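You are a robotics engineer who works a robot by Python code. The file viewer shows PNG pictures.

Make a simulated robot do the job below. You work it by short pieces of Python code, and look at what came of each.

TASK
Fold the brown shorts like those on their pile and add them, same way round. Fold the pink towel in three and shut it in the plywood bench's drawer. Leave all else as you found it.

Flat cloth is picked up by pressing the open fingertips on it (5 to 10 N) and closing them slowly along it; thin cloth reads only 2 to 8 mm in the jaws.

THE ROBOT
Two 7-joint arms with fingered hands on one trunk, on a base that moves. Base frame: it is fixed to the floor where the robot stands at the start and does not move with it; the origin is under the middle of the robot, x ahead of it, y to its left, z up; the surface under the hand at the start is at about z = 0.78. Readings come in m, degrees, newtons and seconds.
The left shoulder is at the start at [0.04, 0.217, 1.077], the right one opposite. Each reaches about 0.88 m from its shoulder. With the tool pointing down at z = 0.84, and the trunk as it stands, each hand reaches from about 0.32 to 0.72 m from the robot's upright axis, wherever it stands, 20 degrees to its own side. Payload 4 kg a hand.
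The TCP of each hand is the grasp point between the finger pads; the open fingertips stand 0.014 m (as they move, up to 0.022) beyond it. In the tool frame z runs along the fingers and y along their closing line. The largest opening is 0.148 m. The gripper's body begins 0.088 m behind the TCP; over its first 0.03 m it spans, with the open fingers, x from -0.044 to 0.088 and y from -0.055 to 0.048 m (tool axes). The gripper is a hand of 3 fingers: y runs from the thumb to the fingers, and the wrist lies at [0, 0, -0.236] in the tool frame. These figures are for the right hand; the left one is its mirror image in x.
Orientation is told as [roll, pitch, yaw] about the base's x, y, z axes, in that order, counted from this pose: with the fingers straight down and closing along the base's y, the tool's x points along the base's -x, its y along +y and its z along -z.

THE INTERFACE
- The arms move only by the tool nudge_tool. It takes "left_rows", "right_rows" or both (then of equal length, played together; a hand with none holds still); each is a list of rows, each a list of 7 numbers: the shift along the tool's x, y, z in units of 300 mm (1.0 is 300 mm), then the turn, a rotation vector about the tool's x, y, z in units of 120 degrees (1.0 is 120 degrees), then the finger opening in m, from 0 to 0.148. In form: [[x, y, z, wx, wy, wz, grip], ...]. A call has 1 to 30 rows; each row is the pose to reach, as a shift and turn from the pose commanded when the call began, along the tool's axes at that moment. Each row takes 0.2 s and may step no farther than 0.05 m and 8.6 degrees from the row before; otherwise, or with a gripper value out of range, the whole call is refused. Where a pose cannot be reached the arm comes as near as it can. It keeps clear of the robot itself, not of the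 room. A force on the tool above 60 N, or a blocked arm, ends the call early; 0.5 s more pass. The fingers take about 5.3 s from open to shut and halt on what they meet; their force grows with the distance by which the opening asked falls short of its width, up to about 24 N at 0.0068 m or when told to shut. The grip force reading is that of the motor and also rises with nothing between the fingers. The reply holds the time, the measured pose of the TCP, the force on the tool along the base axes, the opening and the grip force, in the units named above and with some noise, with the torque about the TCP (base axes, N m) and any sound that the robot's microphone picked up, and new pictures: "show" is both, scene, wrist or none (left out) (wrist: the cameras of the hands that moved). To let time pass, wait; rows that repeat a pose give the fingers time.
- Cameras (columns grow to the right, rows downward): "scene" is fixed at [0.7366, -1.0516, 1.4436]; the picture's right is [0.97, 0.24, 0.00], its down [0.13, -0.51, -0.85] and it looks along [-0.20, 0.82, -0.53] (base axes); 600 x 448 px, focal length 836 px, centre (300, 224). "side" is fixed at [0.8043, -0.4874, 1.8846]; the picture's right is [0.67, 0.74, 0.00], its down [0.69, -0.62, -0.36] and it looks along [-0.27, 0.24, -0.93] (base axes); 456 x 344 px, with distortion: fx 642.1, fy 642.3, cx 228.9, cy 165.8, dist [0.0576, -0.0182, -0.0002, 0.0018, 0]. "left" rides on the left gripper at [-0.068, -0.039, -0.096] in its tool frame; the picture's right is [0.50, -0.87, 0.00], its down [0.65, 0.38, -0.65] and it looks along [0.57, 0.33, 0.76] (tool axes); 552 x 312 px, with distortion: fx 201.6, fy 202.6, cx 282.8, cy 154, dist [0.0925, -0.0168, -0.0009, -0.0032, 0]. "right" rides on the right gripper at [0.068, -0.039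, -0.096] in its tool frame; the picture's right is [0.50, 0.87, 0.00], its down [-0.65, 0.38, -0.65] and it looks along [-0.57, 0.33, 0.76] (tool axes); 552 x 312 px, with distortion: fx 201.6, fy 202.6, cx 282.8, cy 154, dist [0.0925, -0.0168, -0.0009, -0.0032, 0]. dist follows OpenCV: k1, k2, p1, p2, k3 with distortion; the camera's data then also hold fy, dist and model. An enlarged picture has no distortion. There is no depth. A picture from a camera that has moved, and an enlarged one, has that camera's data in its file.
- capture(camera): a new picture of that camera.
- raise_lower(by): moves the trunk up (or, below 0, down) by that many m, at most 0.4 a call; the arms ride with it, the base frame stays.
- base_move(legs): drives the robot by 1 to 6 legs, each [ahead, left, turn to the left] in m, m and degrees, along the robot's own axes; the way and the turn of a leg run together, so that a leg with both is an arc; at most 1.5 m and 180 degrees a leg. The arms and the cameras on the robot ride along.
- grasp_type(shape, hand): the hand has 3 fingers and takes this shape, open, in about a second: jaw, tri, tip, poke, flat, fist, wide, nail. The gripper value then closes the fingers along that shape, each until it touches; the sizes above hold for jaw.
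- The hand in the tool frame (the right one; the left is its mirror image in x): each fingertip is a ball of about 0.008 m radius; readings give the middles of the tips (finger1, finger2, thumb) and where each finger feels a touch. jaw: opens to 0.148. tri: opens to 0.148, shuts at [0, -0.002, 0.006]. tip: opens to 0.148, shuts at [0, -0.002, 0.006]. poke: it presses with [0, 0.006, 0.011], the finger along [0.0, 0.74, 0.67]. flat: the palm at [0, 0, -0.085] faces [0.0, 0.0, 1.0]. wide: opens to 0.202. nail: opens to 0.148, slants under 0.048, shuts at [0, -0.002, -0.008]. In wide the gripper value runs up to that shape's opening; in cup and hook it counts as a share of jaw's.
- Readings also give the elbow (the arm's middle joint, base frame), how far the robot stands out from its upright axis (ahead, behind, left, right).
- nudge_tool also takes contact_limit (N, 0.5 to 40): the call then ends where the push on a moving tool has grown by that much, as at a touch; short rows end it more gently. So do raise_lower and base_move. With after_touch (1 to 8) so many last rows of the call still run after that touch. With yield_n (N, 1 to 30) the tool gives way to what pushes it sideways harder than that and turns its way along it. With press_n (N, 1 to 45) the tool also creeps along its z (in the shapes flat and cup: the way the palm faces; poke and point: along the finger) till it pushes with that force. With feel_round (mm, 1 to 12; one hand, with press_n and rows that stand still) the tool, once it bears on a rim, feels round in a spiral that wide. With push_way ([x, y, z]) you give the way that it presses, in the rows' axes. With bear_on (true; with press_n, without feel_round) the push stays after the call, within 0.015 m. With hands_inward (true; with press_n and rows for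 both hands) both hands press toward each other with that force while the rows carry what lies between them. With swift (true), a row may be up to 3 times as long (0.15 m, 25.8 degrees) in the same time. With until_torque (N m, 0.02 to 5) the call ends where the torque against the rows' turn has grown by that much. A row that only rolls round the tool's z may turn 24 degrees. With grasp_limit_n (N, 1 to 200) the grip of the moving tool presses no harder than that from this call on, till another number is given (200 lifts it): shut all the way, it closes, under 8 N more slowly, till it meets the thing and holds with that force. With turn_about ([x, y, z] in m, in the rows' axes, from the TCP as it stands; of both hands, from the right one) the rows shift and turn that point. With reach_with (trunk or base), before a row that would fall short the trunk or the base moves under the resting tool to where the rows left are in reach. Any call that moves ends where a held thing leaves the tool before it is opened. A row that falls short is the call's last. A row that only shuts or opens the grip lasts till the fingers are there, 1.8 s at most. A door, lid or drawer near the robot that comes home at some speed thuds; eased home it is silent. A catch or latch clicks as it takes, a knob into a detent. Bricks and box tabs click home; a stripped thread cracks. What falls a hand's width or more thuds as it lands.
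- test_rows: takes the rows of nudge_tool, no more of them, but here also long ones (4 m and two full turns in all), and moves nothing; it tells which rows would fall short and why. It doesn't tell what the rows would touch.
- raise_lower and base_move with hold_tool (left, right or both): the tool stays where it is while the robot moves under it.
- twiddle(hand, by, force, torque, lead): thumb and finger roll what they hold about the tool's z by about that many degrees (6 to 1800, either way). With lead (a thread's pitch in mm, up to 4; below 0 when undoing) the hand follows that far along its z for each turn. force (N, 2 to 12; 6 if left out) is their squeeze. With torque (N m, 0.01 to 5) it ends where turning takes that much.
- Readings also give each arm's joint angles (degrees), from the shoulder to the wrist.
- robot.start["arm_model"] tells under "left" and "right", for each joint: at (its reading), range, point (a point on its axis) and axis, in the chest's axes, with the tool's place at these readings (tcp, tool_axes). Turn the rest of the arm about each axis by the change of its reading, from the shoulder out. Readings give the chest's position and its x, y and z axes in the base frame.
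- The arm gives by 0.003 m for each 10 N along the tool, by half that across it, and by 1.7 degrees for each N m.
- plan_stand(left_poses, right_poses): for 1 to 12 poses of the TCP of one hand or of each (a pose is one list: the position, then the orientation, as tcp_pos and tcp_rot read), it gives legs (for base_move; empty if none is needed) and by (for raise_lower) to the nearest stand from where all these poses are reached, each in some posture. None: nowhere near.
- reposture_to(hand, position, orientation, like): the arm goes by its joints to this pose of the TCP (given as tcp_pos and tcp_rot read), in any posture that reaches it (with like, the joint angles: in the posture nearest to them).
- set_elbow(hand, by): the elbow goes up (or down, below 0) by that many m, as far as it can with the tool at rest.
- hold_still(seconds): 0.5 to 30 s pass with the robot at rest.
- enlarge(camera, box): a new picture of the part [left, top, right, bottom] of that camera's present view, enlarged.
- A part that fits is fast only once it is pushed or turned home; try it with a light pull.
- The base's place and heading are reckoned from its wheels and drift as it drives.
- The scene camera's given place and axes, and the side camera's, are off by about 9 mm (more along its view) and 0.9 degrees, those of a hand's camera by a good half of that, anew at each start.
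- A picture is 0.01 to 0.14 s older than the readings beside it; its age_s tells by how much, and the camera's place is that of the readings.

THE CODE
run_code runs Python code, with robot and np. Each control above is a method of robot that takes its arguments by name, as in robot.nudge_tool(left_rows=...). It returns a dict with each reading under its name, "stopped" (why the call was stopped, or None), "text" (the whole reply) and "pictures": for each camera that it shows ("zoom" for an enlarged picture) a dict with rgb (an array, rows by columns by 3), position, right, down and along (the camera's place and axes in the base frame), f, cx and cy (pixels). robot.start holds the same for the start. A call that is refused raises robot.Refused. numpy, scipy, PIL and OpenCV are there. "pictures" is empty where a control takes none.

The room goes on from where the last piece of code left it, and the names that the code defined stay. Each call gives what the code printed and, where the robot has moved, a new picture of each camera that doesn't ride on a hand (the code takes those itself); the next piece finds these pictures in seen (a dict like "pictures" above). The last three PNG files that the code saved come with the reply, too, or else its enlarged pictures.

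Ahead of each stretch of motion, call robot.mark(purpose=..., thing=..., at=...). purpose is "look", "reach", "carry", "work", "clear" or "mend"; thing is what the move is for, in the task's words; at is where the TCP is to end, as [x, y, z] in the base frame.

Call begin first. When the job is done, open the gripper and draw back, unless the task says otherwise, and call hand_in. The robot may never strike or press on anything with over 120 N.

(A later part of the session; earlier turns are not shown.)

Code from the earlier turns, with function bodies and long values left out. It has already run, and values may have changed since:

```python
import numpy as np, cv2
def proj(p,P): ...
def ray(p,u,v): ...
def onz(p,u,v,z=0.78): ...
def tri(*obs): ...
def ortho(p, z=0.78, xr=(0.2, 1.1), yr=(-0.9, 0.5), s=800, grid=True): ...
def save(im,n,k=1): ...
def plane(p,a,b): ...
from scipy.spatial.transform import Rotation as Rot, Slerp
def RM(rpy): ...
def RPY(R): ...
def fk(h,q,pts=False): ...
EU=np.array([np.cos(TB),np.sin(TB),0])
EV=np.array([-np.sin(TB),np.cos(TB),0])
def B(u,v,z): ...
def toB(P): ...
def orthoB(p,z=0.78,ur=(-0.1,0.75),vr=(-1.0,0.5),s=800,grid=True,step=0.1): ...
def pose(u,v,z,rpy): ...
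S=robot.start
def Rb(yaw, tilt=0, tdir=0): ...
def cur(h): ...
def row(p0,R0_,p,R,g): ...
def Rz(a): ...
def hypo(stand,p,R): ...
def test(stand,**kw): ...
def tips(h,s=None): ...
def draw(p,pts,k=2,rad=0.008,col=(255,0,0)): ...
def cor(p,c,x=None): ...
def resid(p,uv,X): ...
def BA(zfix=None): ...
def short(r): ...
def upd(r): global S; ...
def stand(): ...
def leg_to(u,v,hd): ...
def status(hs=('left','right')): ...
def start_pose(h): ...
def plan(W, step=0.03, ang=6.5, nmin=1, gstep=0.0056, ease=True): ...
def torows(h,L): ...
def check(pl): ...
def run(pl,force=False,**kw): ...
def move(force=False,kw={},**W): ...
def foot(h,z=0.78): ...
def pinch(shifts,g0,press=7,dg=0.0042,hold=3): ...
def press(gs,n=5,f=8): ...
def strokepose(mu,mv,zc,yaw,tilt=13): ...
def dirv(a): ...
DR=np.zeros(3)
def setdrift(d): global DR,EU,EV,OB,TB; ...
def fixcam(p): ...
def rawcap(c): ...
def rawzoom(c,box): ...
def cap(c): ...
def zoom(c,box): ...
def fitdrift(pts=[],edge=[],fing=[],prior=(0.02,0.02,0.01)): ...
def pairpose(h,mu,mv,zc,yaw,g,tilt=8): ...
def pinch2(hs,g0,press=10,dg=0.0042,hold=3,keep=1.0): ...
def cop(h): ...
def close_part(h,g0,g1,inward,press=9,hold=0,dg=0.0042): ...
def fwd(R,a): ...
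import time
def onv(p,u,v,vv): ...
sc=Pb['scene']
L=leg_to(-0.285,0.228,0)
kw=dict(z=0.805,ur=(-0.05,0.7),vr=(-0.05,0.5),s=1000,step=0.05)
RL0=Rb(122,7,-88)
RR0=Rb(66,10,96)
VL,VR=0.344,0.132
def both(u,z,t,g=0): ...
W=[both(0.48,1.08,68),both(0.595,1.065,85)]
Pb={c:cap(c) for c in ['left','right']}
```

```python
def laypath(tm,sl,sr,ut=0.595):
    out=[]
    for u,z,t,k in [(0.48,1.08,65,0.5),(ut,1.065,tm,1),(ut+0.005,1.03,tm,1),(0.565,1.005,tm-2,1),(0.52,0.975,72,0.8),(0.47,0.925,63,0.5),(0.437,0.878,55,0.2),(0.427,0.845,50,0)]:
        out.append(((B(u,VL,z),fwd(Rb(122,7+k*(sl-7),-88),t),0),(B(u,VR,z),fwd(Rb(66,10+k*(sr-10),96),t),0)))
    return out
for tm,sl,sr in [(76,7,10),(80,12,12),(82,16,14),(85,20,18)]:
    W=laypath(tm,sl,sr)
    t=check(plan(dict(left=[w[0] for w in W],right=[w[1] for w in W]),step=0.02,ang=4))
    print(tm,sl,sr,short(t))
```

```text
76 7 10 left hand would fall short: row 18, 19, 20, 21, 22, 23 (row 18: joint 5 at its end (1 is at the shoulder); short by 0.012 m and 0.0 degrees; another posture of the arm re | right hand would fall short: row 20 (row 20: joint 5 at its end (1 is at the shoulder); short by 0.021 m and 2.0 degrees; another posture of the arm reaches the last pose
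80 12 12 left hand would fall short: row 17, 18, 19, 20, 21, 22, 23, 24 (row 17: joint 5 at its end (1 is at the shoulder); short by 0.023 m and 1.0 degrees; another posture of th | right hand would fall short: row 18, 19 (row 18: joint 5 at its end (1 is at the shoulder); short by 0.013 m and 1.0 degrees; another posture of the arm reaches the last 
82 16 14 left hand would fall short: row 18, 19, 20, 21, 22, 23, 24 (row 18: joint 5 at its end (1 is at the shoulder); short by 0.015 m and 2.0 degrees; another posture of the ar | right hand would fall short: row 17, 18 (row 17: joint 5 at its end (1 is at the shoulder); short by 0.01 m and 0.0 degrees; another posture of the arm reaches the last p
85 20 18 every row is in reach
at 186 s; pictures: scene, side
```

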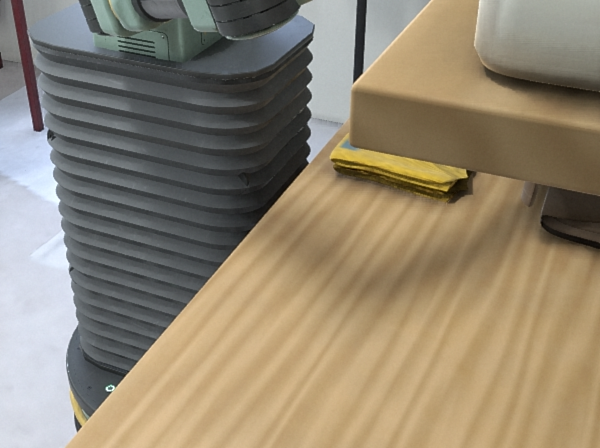

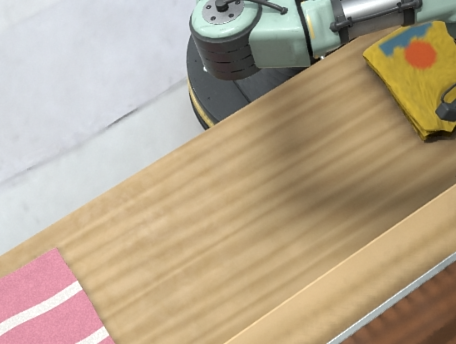

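```python
def laypath(tm,sl,sr,ut=0.595):
    out=[]
    for u,z,t,k in [(0.48,1.08,62,0.6),(ut,1.065,tm,1),(ut+0.005,1.03,tm,1),(0.565,1.005,tm-3,1),(0.52,0.975,tm-9,1),(0.47,0.925,60,0.9),(0.437,0.878,53,0.5),(0.427,0.845,48,0.2)]:
        out.append(((B(u,VL,z),fwd(Rb(122,7+k*(sl-7),-88),t),0),(B(u,VR,z),fwd(Rb(66,10+k*(sr-10),96),t),0)))
    return out
ok=[]
for tm,sl,sr in [(72,12,12),(76,15,14),(76,18,16),(80,18,16),(80,20,18)]:
    W=laypath(tm,sl,sr)
    t=check(plan(dict(left=[w[0] for w in W],right=[w[1] for w in W]),step=0.02,ang=4))
    print(tm,sl,sr,short(t))
    if 'every row' in t['text']: ok.append((tm,sl,sr))
if (80,20,18) in ok:
    W=laypath(80,20,18)
    r=move(left=[w[0] for w in W[:2]],right=[w[1] for w in W[:2]],step=0.018,ang=3.5)
    status(); print(S['left_fingertips'],S['right_fingertips'])
    Pb={c:cap(c) for c in ['left','right']}
    save(Pb['right']['rgb'],'r.png',2); save(Pb['left']['rgb'],'l.png',2)
```

```text
72 12 12 every row is in reach
76 15 14 every row is in reach
76 18 16 every row is in reach
80 18 16 every row is in reach
80 20 18 every row is in reach
stopped None t 190.1 stand [-0.29   0.223 -0.925] chest z 1.077
left [0.598 0.344 1.065] [-79.1, 34.8, 67.2] F [0.9, -1.5, 2.8] gap 0.0188 gf 24.3 q [86.0, 17.4, -69.0, 44.1, -127.2, 23.2, 43.4] elb [0.112 0.516 1.064]
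right [0.598 0.131 1.066] [-77.1, -27.0, 93.5] F [2.3, 2.6, 0.7] gap 0.0158 gf 24.5 q [88.6, 9.8, -71.8, 37.8, -131.0, 25.7, 40.4] elb [ 0.111 -0.034  1.078]
[[-0.0056, 0.0065, 0.0014], [0.0114, 0.0042, 0.0023], [-0.0003, -0.0135, 0.0029]] [[0.0066, 0.0043, 0.0021], [-0.011, 0.003, 0.0031], [-0.0003, -0.01, 0.003]]
at 192 s; pictures: scene, side, r.png, l.png
```

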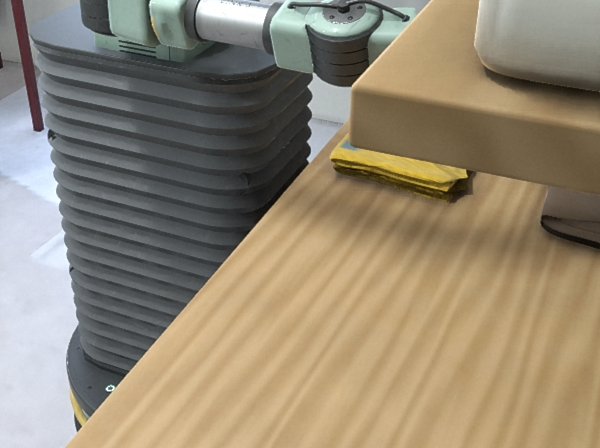

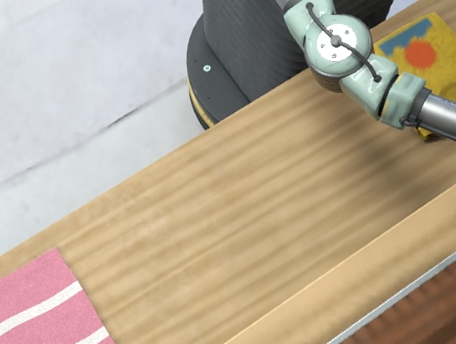

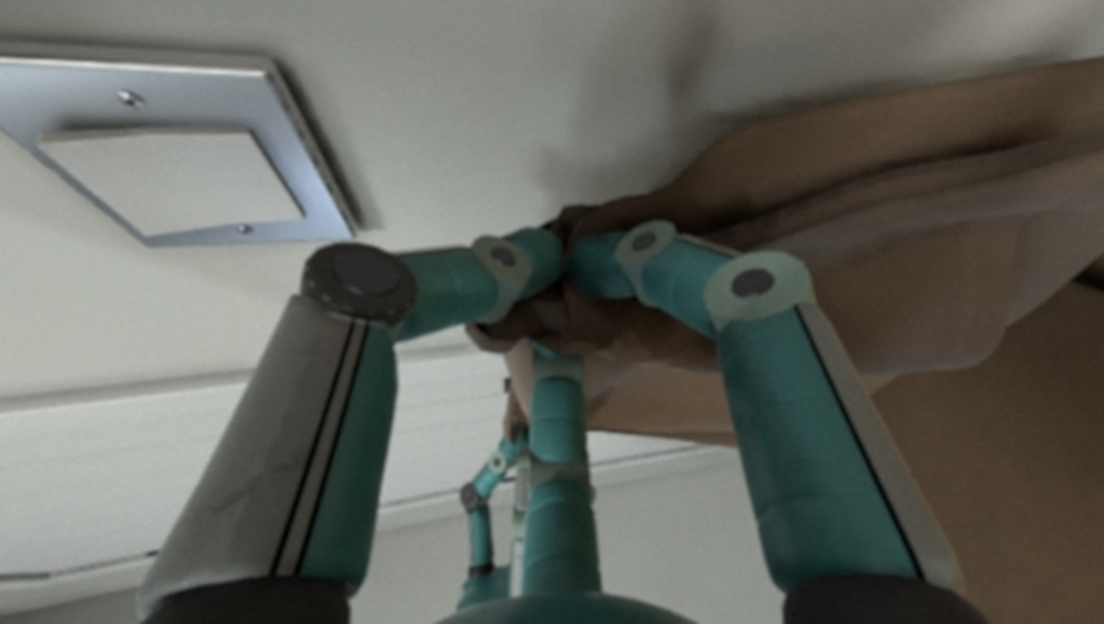

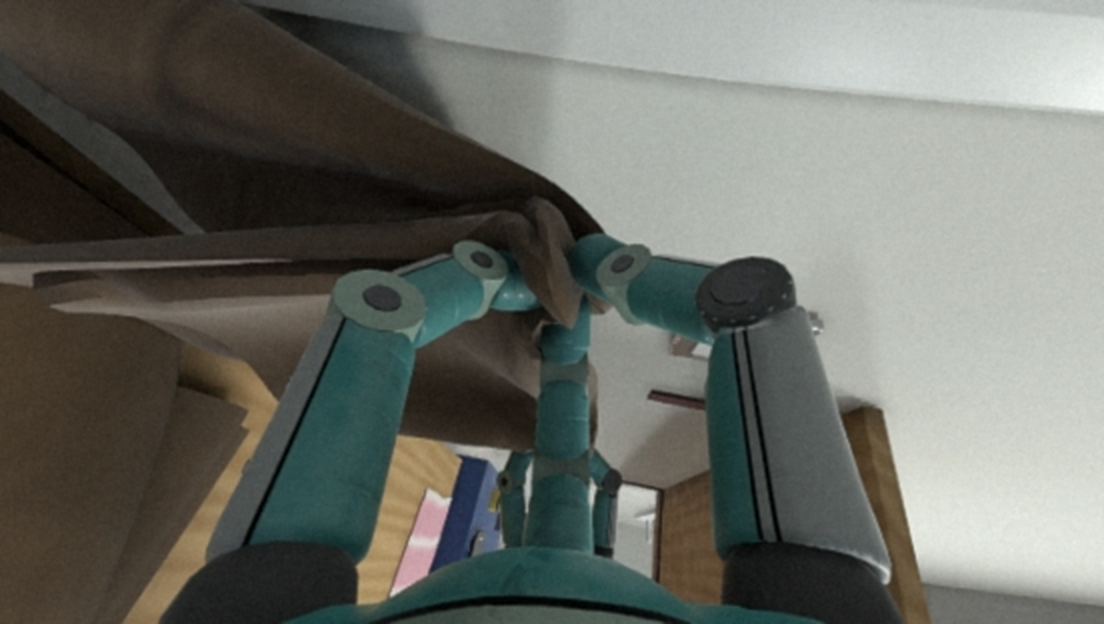

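```python
print('hem inner',onv(Pb['left'],0,266/2,0.335),onv(Pb['left'],34/2,280/2,0.325))
r=move(left=[w[0] for w in W[2:5]],right=[w[1] for w in W[2:5]],step=0.012,ang=3)
status(); print(S['left_fingertips'],S['right_fingertips'])
Pb={c:cap(c) for c in ['left','right']}
save(Pb['right']['rgb'],'r.png',2); save(Pb['left']['rgb'],'l.png',2)
```

```text
hem inner [0.58  0.335 0.899] [0.581 0.325 0.897]
stopped None t 198.5 stand [-0.29   0.223 -0.925] chest z 1.0764
left [0.52  0.343 0.975] [-68.8, 36.5, 73.5] F [0.9, -0.6, 2.4] gap 0.0188 gf 24.2 q [73.7, 28.4, -64.3, 74.7, -155.7, 41.9, 64.2] elb [0.08  0.584 0.996]
right [0.52  0.132 0.975] [-67.2, -28.2, 88.8] F [3.1, 1.6, 2.1] gap 0.0158 gf 24.3 q [79.1, 22.5, -72.0, 71.0, -157.1, 45.1, 62.0] elb [ 0.088 -0.113  1.021]
[[-0.0056, 0.0065, 0.0014], [0.0114, 0.0042, 0.0023], [-0.0003, -0.0135, 0.0029]] [[0.0066, 0.0043, 0.0021], [-0.011, 0.003, 0.0031], [-0.0003, -0.01, 0.003]]
at 199 s; pictures: scene, side, r.png, l.png
```

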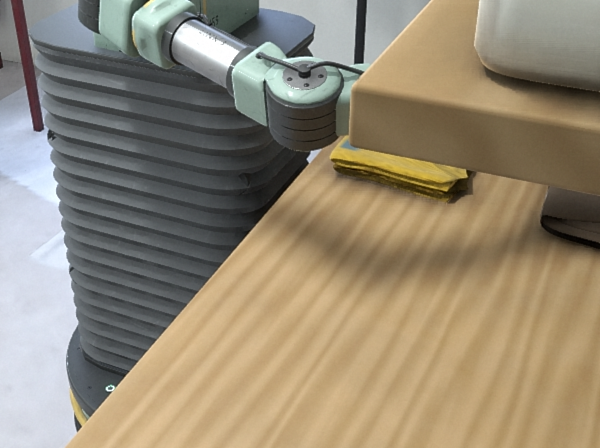

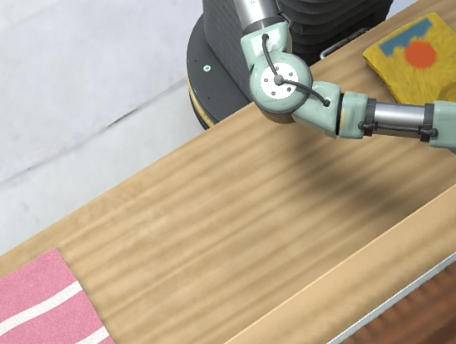

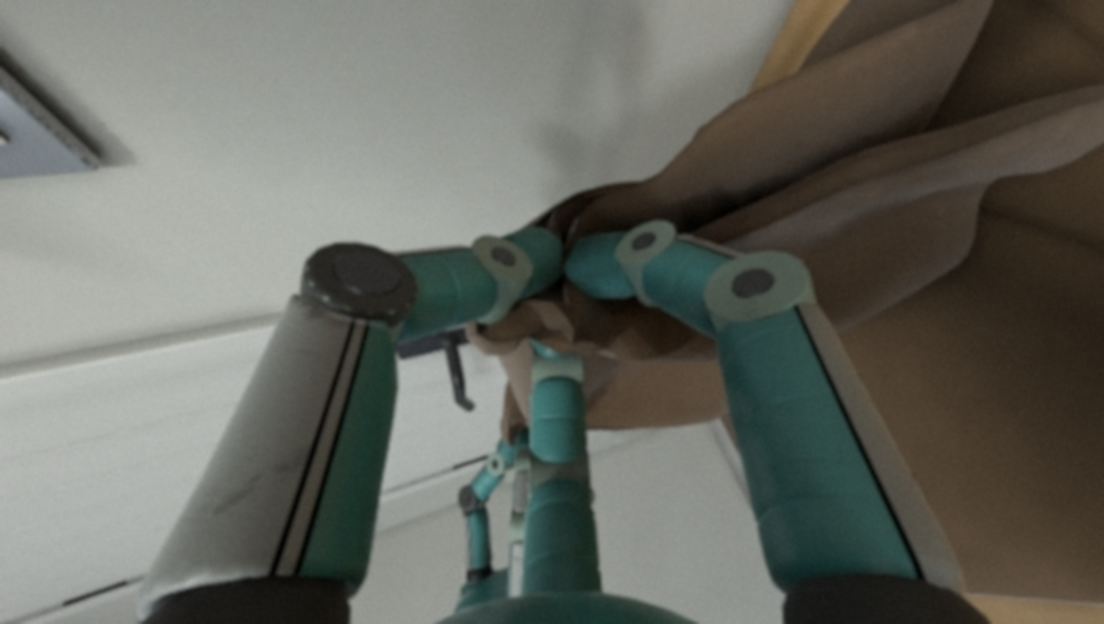

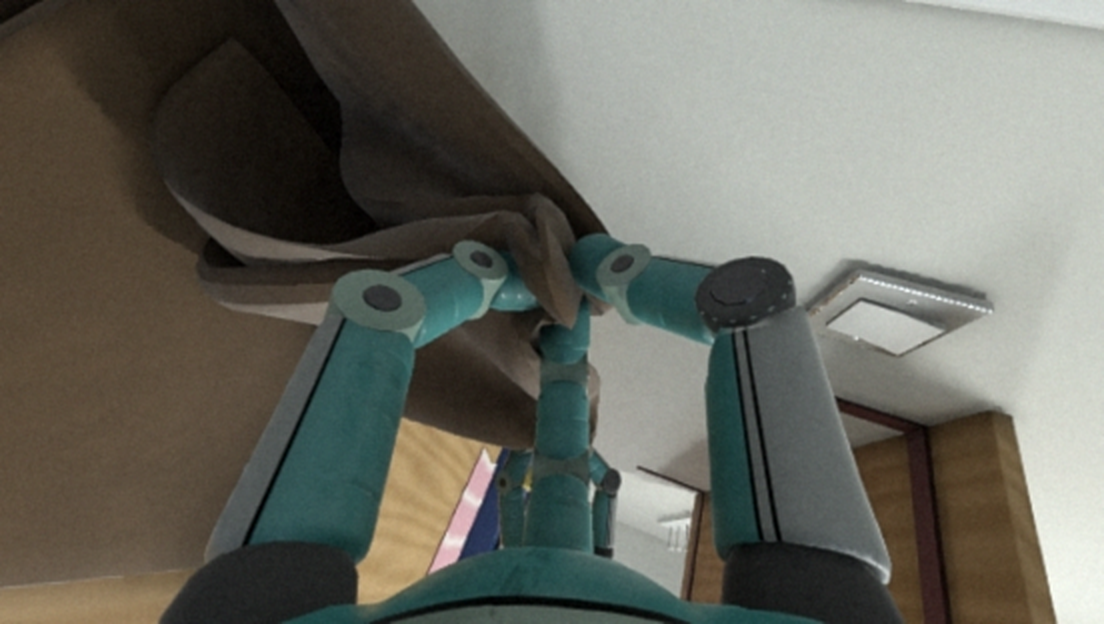

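```python
print('R hem corner',toB(onz(Pb['left'],233/2,40/2,0.808)))
for vv in (0.34,0.32,0.30): print('L hem inner',onv(Pb['left'],200/2,268/2,vv))
for vv in (0.06,0.08,0.10): print('hem outer',onv(Pb['right'],1100/2,110/2,vv))
print('hem mid',[onv(Pb['right'],978/2,235/2,vv) for vv in (0.14,0.17,0.2)])
print('pile near edge',toB(onz(Pb['left'],100/2,578/2,0.803)),toB(onz(Pb['right'],1050/2,597/2,0.803)))
save(zoom('left',[0,0,260,200])['rgb'],'l.png',2); save(zoom('right',[300,0,552,200])['rgb'],'r.png',2); save(zoom('scene',[500,170,600,260])['rgb'],'s.png',1.5)
```

```text
R hem corner [0.591 0.342 0.808]
L hem inner [0.493 0.34  0.871]
L hem inner [0.5   0.32  0.848]
L hem inner [0.506 0.3   0.826]
hem outer [0.482 0.06  0.92 ]
hem outer [0.5   0.08  0.857]
hem outer [0.519 0.1   0.795]
hem mid [array([0.505, 0.14 , 0.807]), array([0.518, 0.17 , 0.752]), array([0.531, 0.2  , 0.696])]
pile near edge [0.383 0.204 0.803] [0.38  0.22  0.803]
at 199 s; pictures: l.png, r.png, s.png
```

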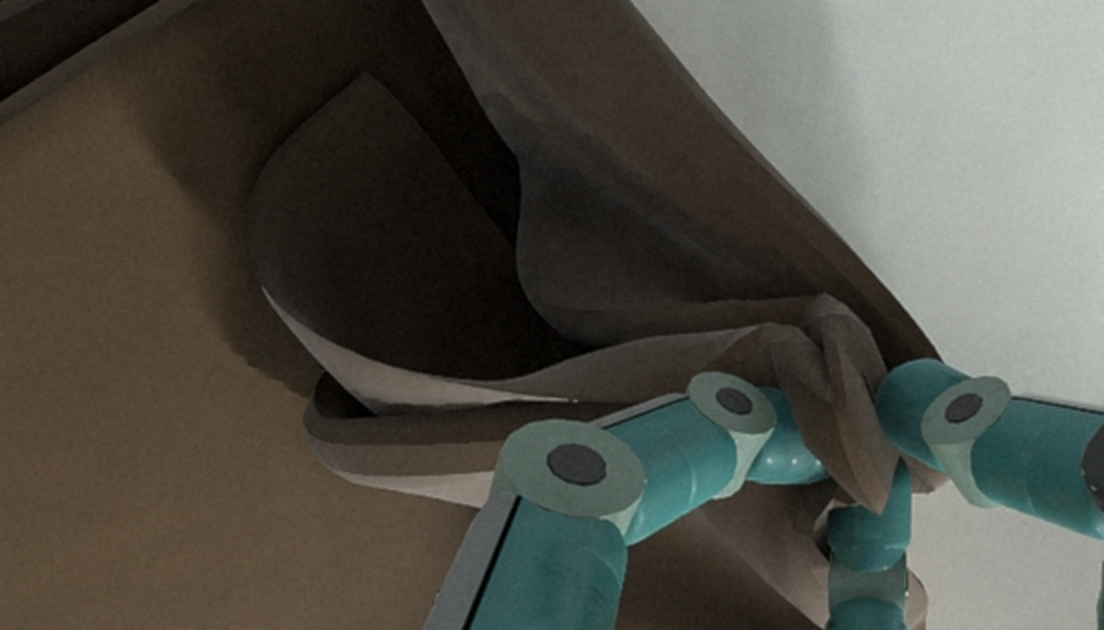

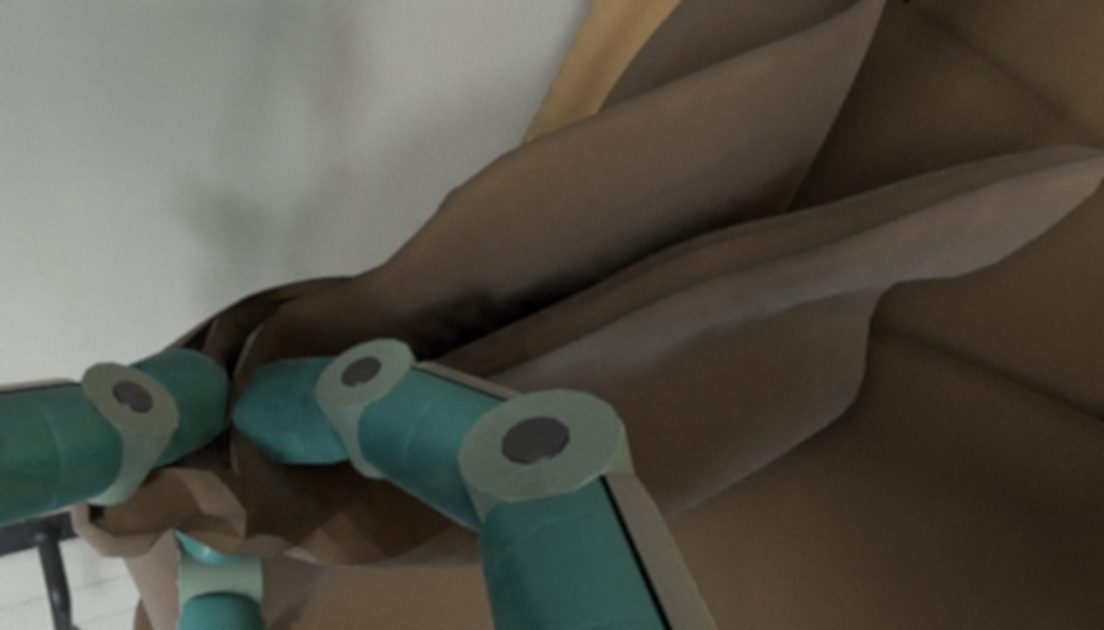

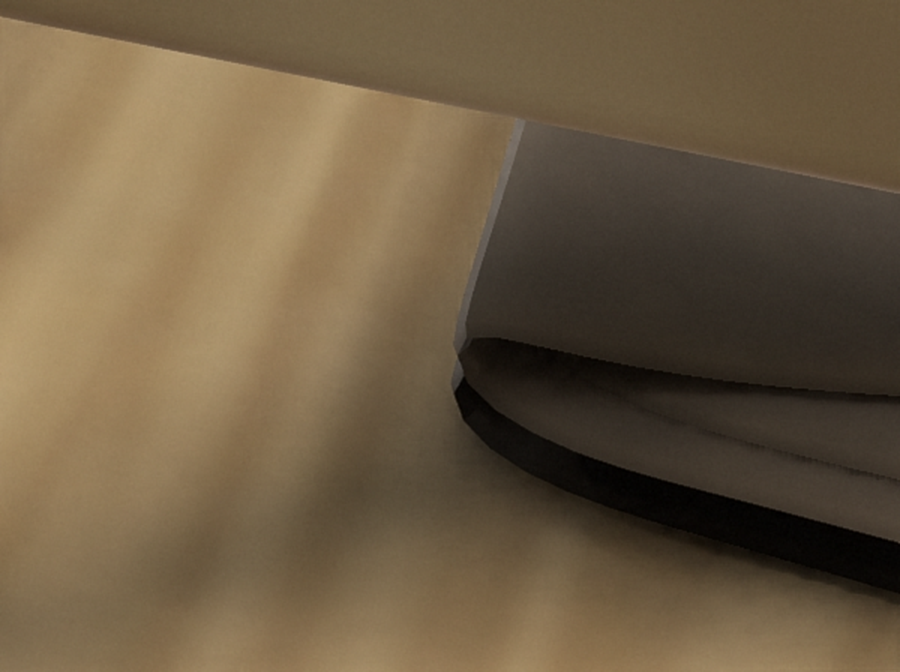

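```python
def bp(u,z,t,sl=20,sr=18,g=0): return ((B(u,VL,z),fwd(Rb(122,sl,-88),t),g),(B(u,VR,z),fwd(Rb(66,sr,96),t),g))
W1=[bp(0.565,1.015,76),bp(0.605,1.015,78),bp(0.607,0.972,78),bp(0.575,0.958,75)]
W2=[bp(0.52,0.938,68),bp(0.47,0.902,59,18,17),bp(0.44,0.865,52,13,14),bp(0.428,0.843,48,9,11)]
t=check(plan(dict(left=[w[0] for w in W1+W2],right=[w[1] for w in W1+W2]),step=0.012,ang=3)); print(short(t))
if 'every row' in t['text']:
    r=move(left=[w[0] for w in W1],right=[w[1] for w in W1],step=0.012,ang=3)
    status(); print(S['left_fingertips'],S['right_fingertips'])
    Pb={c:cap(c) for c in ['left','right']}
    save(Pb['right']['rgb'],'r.png',2); save(Pb['left']['rgb'],'l.png',2)
```

```text
every row is in reach
stopped None t 203.4 stand [-0.29   0.223 -0.925] chest z 1.0771
left [0.575 0.344 0.959] [-73.6, 36.1, 70.5] F [1.3, -1.6, 1.9] gap 0.0188 gf 23.8 q [76.0, 20.7, -68.1, 52.9, -143.2, 23.3, 58.6] elb [0.099 0.537 1.004]
right [0.575 0.132 0.959] [-72.0, -28.0, 91.2] F [2.5, 2.4, 1.2] gap 0.0158 gf 24.3 q [81.3, 14.7, -78.7, 48.6, -146.5, 24.6, 62.5] elb [ 0.103 -0.063  1.029]
[[-0.0056, 0.0065, 0.0014], [0.0114, 0.0042, 0.0023], [-0.0003, -0.0135, 0.0029]] [[0.0066, 0.0043, 0.0021], [-0.011, 0.003, 0.0031], [-0.0003, -0.01, 0.003]]
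at 203 s; pictures: scene, side, r.png, l.png
```

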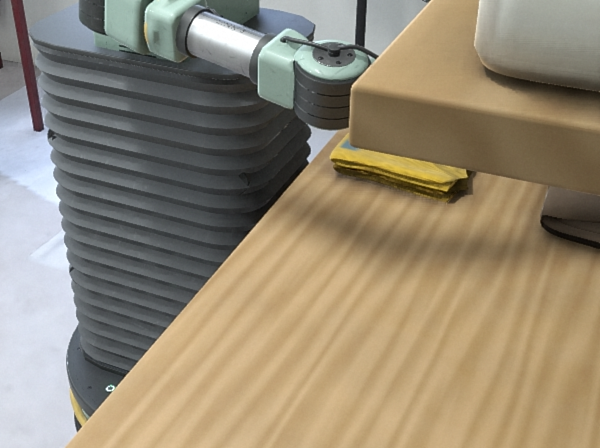

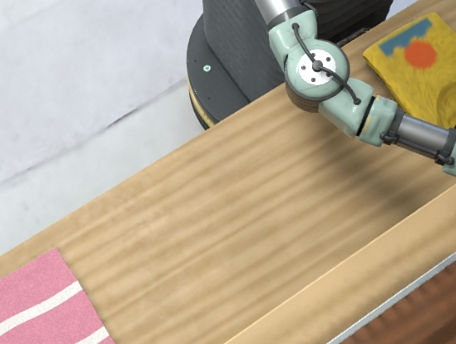

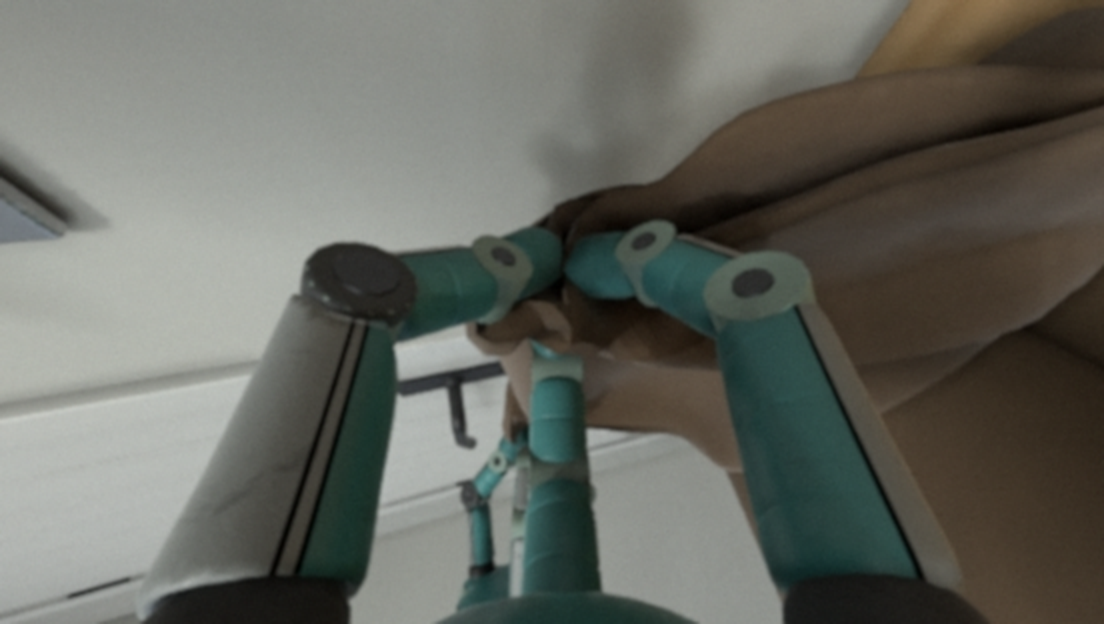

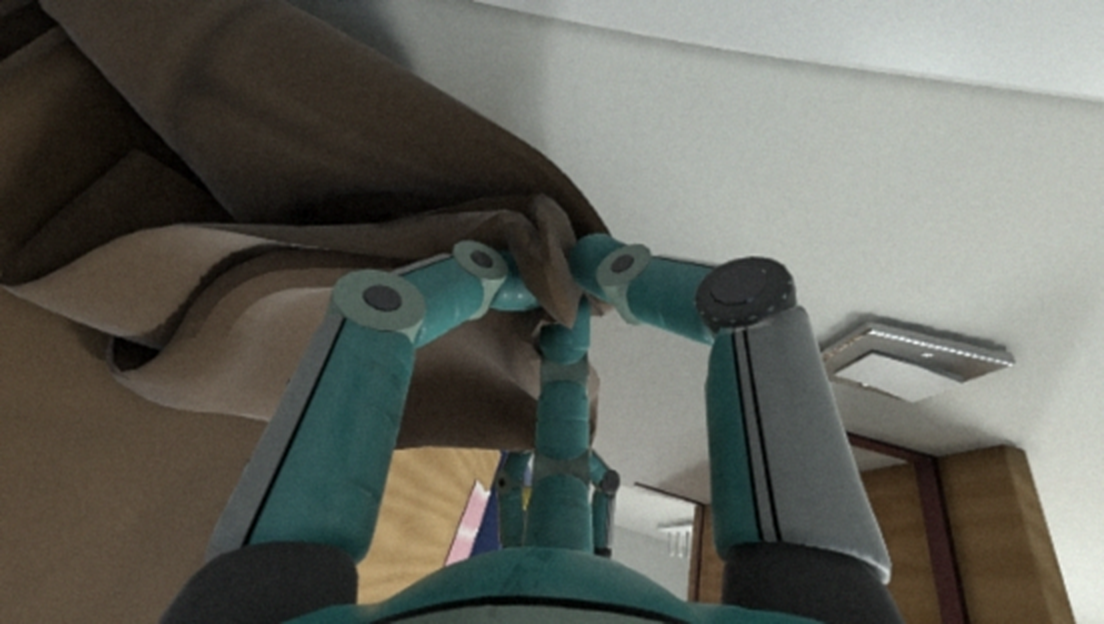

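```python
print('R hem corner',toB(onz(Pb['left'],135/2,152/2,0.808)),'L hem',toB(onz(Pb['left'],110/2,338/2,0.808)),toB(onz(Pb['right'],1030/2,325/2,0.808)))
r=move(left=[w[0] for w in W2[:2]],right=[w[1] for w in W2[:2]],step=0.012,ang=3)
status(); print(S['left_fingertips'],S['right_fingertips'])
Pb={c:cap(c) for c in ['left','right']}
save(Pb['right']['rgb'],'r.png',2); save(Pb['left']['rgb'],'l.png',2); save(zoom('scene',[500,170,600,260])['rgb'],'s.png',1.5)
```

```text
R hem corner [0.59  0.343 0.808] L hem [0.536 0.306 0.808] [0.534 0.139 0.808]
stopped None t 207.2 stand [-0.29   0.223 -0.925] chest z 1.0775
left [0.47  0.344 0.903] [-53.4, 36.1, 84.0] F [0.9, -0.6, 2.3] gap 0.0188 gf 24.0 q [72.2, 32.5, -70.3, 84.1, -155.5, 53.0, 68.9] elb [0.067 0.606 0.989]
right [0.47  0.133 0.902] [-53.9, -28.8, 81.9] F [2.5, 1.0, 1.2] gap 0.0158 gf 23.3 q [79.6, 26.7, -81.3, 80.2, -153.4, 52.2, 68.6] elb [ 0.079 -0.137  1.022]
[[-0.0056, 0.0065, 0.0014], [0.0114, 0.0042, 0.0023], [-0.0003, -0.0135, 0.0029]] [[0.0066, 0.0043, 0.0021], [-0.011, 0.003, 0.0031], [-0.0003, -0.01, 0.003]]
at 207 s; pictures: scene, side, r.png, l.png, s.png
```

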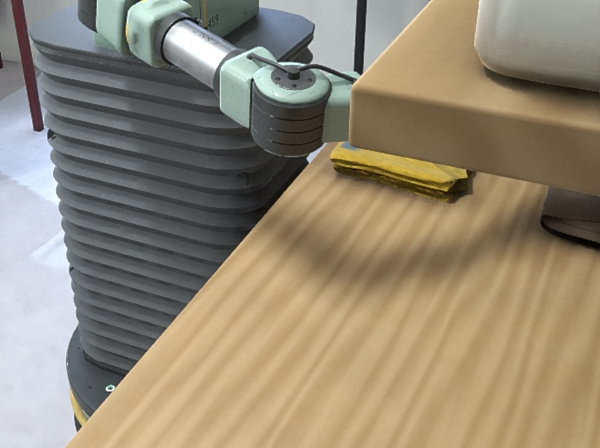

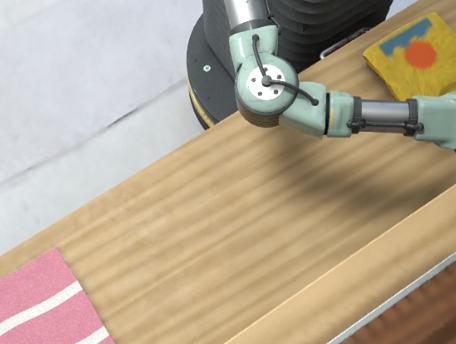

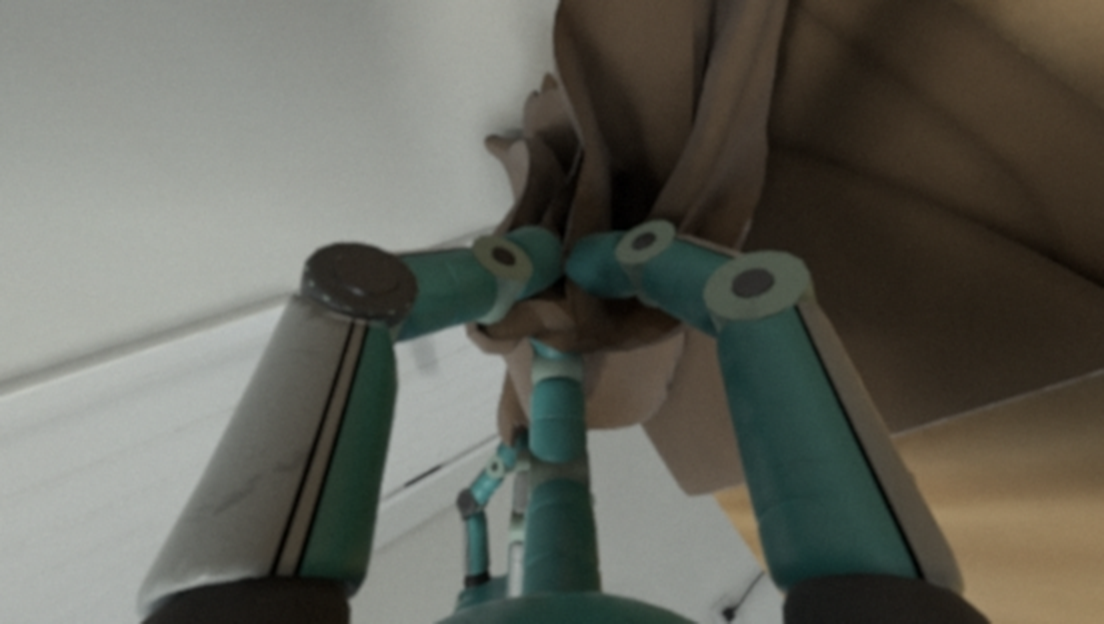

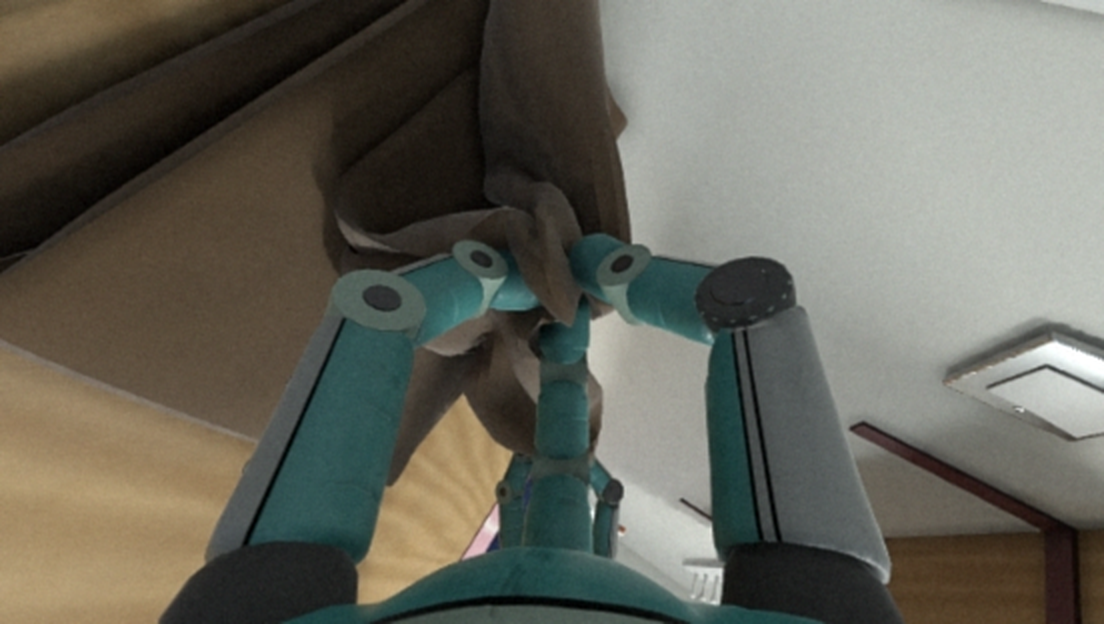

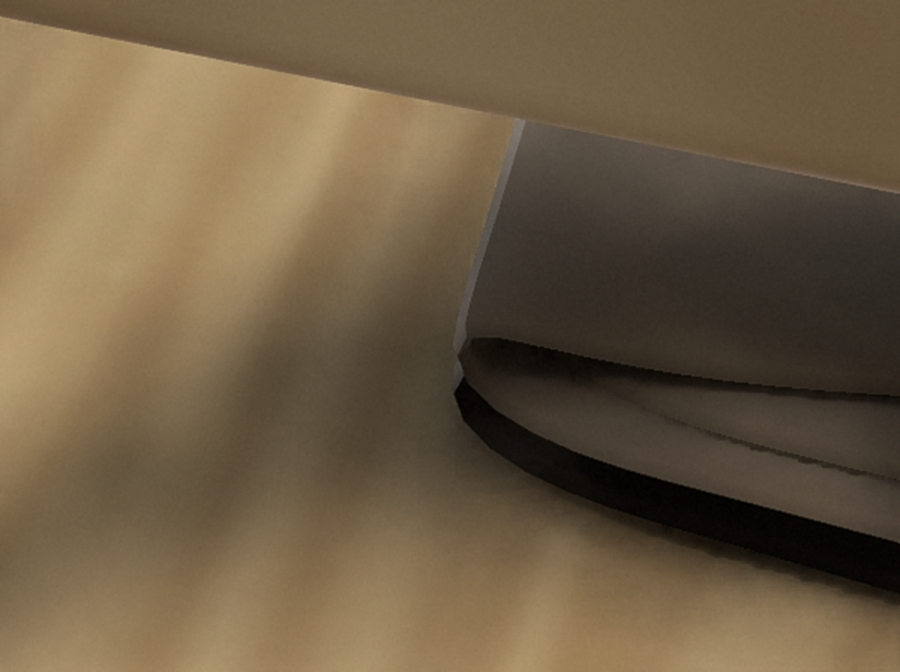

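```python
print('near edge',[toB(onz(Pb['left'],u/2,v/2,0.803)) for u,v in [(10,345),(250,440)]],[toB(onz(Pb['right'],u/2,v/2,0.803)) for u,v in [(1095,373),(900,433),(690,495)]])
print('left edge',[toB(onz(Pb['left'],u/2,v/2,0.803)) for u,v in [(420,0),(200,140),(0,272)]],'R hem',toB(onz(Pb['left'],470/2,70/2,0.81)),toB(onz(Pb['left'],345/2,172/2,0.81)))
W3=[bp(0.432,0.868,52,13,14),bp(0.408,0.842,47,9,11)]
r=move(left=[w[0] for w in W3],right=[w[1] for w in W3],step=0.010,ang=3)
status(); print(S['left_fingertips'],S['right_fingertips'])
Pb={c:cap(c) for c in ['left','right']}
save(Pb['right']['rgb'],'r.png',2); save(Pb['left']['rgb'],'l.png',2); save(zoom('scene',[500,150,600,260])['rgb'],'s.png',1.5)
```

```text
near edge [array([0.384, 0.35 , 0.803]), array([0.382, 0.26 , 0.803])] [array([0.379, 0.119, 0.803]), array([0.379, 0.176, 0.803]), array([0.383, 0.376, 0.803])]
left edge [array([0.536, 0.372, 0.803]), array([0.446, 0.369, 0.803]), array([0.397, 0.365, 0.803])] R hem [0.549 0.344 0.81 ] [0.474 0.342 0.81 ]
stopped None t 209.7 stand [-0.29   0.223 -0.925] chest z 1.0773
left [0.408 0.344 0.844] [-40.5, 28.7, 98.5] F [1.5, 0.3, 3.9] gap 0.0188 gf 23.5 q [73.5, 32.7, -77.9, 94.1, -163.2, 74.4, 75.9] elb [0.068 0.607 0.993]
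right [0.408 0.132 0.843] [-41.5, -24.4, 71.5] F [3.5, 2.0, 1.1] gap 0.0158 gf 23.8 q [80.1, 27.6, -87.4, 89.7, -155.9, 67.6, 73.9] elb [ 0.077 -0.142  1.022]
[[-0.0056, 0.0065, 0.0014], [0.0114, 0.0042, 0.0023], [-0.0003, -0.0135, 0.0029]] [[0.0066, 0.0043, 0.0021], [-0.011, 0.003, 0.0031], [-0.0003, -0.01, 0.003]]
at 210 s; pictures: scene, side, r.png, l.png, s.png
```

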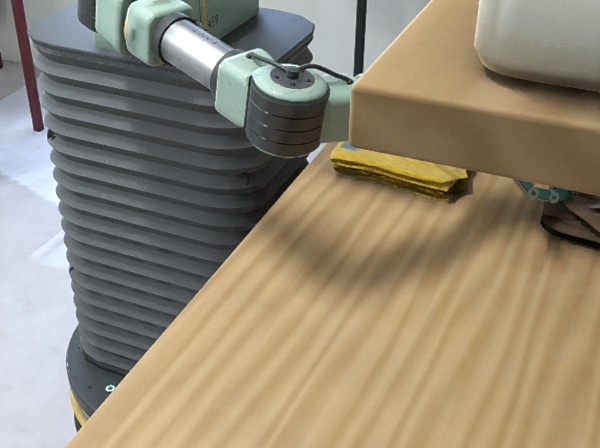

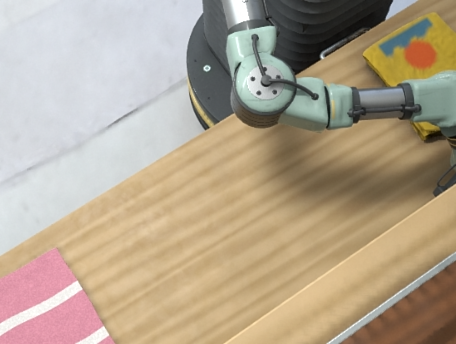

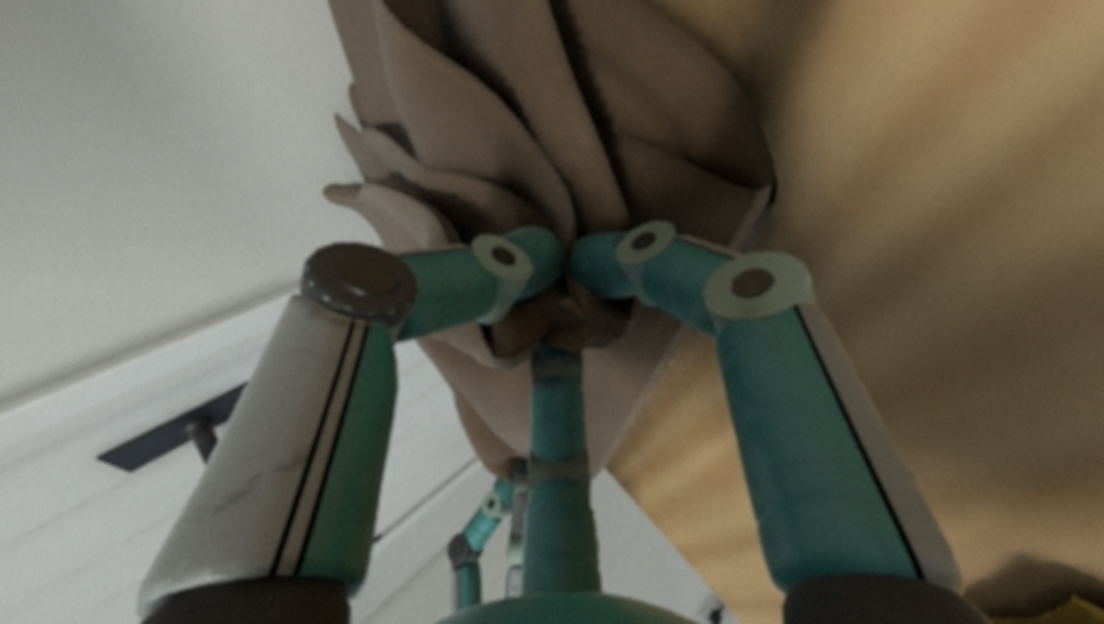

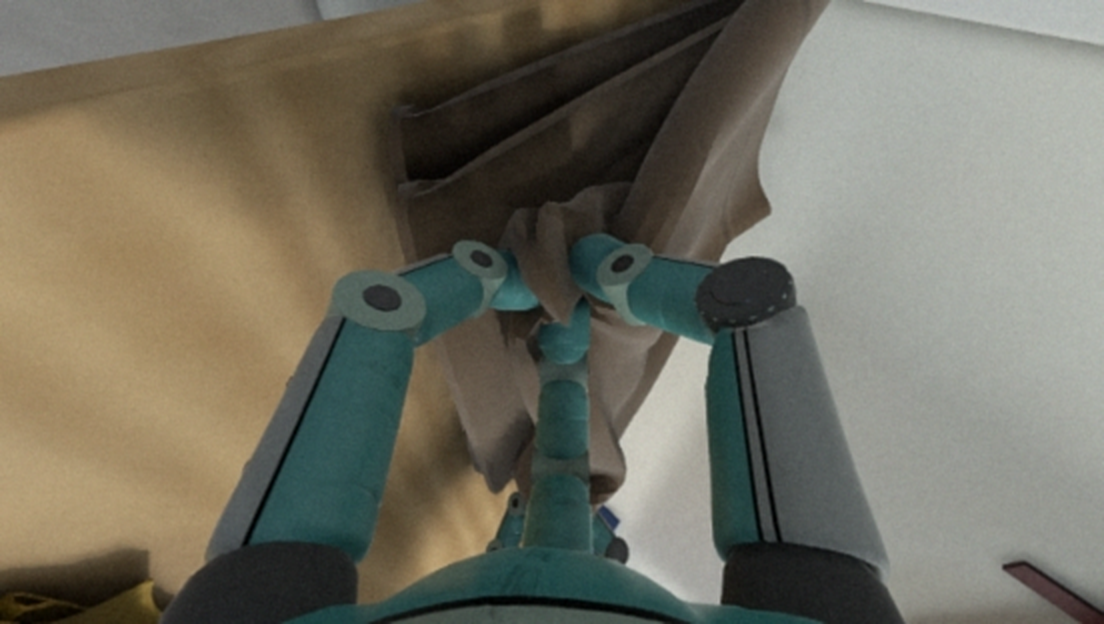

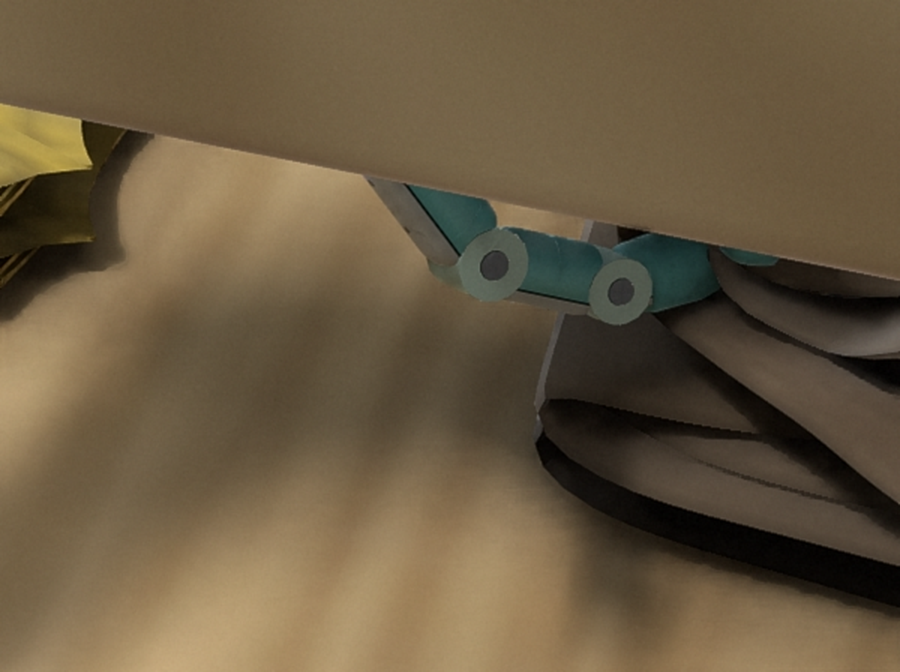

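```python
for uv in [(325,190),(335,115),(352,85)]:
    X,e=tri((Pb['left'],770/2,210/2),(Pb['right'],uv[0]/2,uv[1]/2)); print(uv,toB(X),e[0])
def onu(p,u,v,uu):
    o,d=ray(p,u,v); t=(uu-toB(o)[0])/(d@EU); return toB(o+t*d)
for uu in (0.64,0.675): print(uu,[onu(Pb['left'],u/2,v/2,uu) for u,v in [(770,210),(760,150),(828,3)]],[onu(Pb['right'],u/2,v/2,uu) for u,v in [(325,190),(335,115),(352,85)]])
save(zoom('left',[280,0,500,130])['rgb'],'l.png',2); save(zoom('right',[110,0,330,130])['rgb'],'r.png',2)
```

```text
(325, 190) [0.646 0.249 0.844] 0.0009613108259927979
(335, 115) [0.685 0.221 0.822] 0.014740812637607787
(352, 85) [0.696 0.21  0.81 ] 0.02463231254885551
0.64 [array([0.64 , 0.253, 0.846]), array([0.64 , 0.29 , 0.821]), array([0.64 , 0.371, 0.823])] [array([0.64 , 0.245, 0.844]), array([0.64 , 0.197, 0.82 ]), array([0.64 , 0.182, 0.805])]
0.675 [array([0.675, 0.231, 0.839]), array([0.675, 0.272, 0.812]), array([0.675, 0.363, 0.813])] [array([0.675, 0.27 , 0.836]), array([0.675, 0.216, 0.81 ]), array([0.675, 0.199, 0.792])]
at 210 s; pictures: l.png, r.png
```

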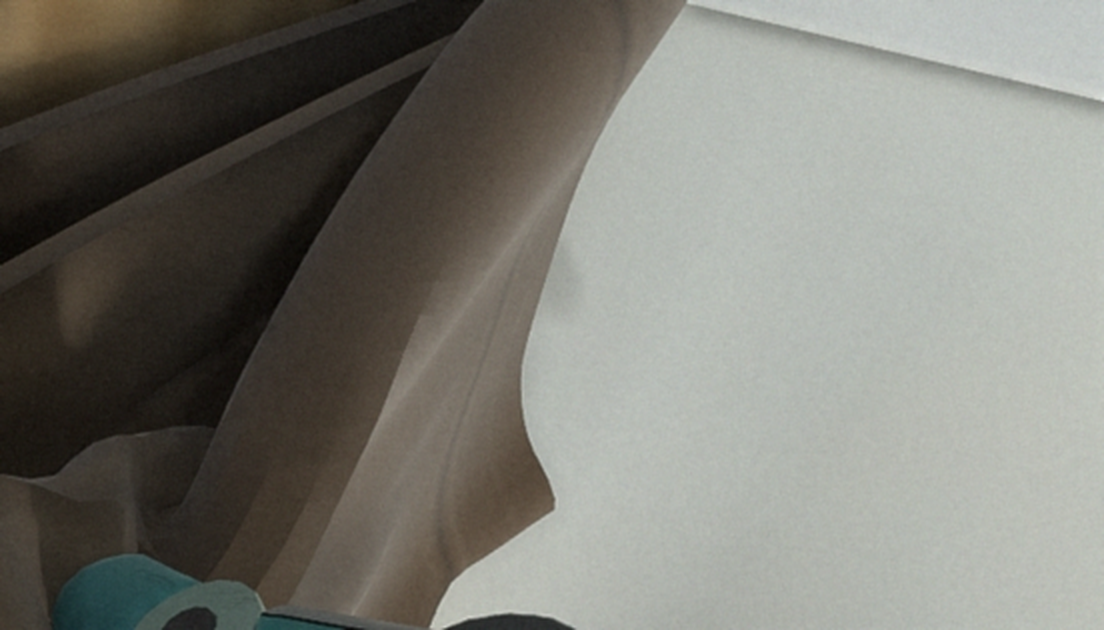

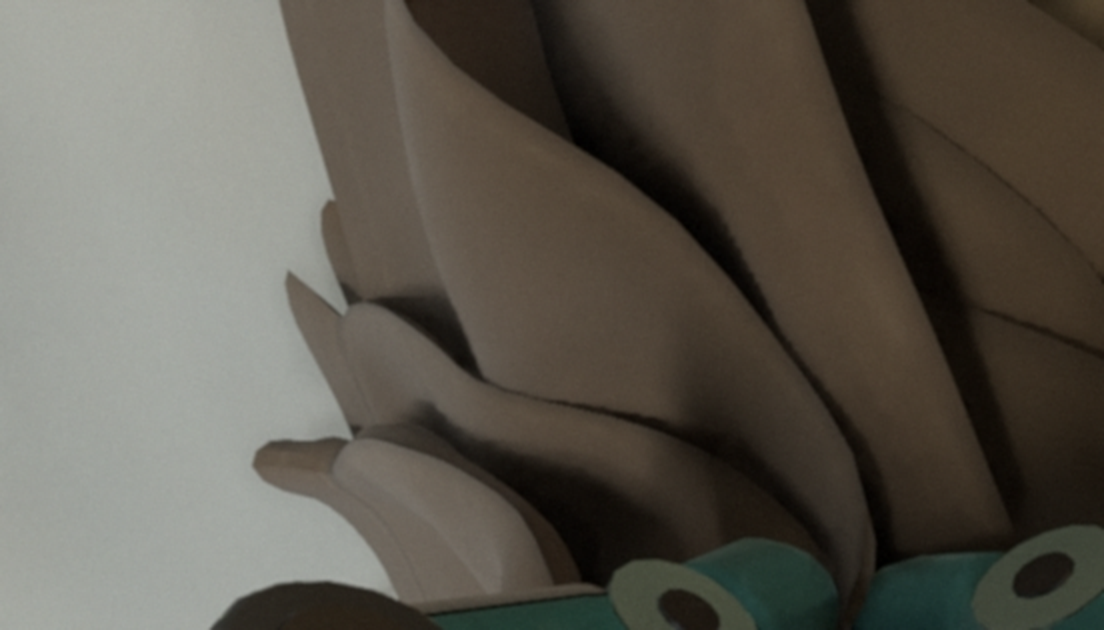

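```python
robot.mark(purpose='clear',thing='brown shorts',at=[float(x) for x in B(0.33,0.344,0.93)])
def bq(u,z,t,g,dv=0,sl=9,sr=11): return ((B(u,VL+dv*0.5+0.004,z),fwd(Rb(122,sl,-88),t),g),(B(u,VR-dv,z),fwd(Rb(66,sr,96),t),g))
W4=[bq(0.406,0.843,46,0.02,0.002),bq(0.401,0.85,45,0.05,0.008),bq(0.375,0.885,42,0.07,0.014)]
r=move(left=[w[0] for w in W4],right=[w[1] for w in W4],step=0.01,ang=3,ease=False)
status(); 
save(np.vstack([cap('left')['rgb'],cap('right')['rgb']]),'l0.png',1.8)
```

```text
stopped None t 213.8 stand [-0.29   0.223 -0.925] chest z 1.0773
left [0.374 0.355 0.885] [-34.8, 27.1, 101.1] F [1.7, 1.0, 2.0] gap 0.0693 gf 0.0 q [79.5, 36.2, -77.5, 100.7, -155.5, 83.5, 72.2] elb [0.064 0.627 1.028]
right [0.375 0.118 0.885] [-36.1, -23.4, 68.9] F [1.8, 0.7, 0.7] gap 0.0684 gf 0.1 q [86.1, 31.4, -86.9, 96.8, -148.4, 76.1, 70.5] elb [ 0.071 -0.163  1.058]
at 214 s; pictures: scene, side, l0.png
```

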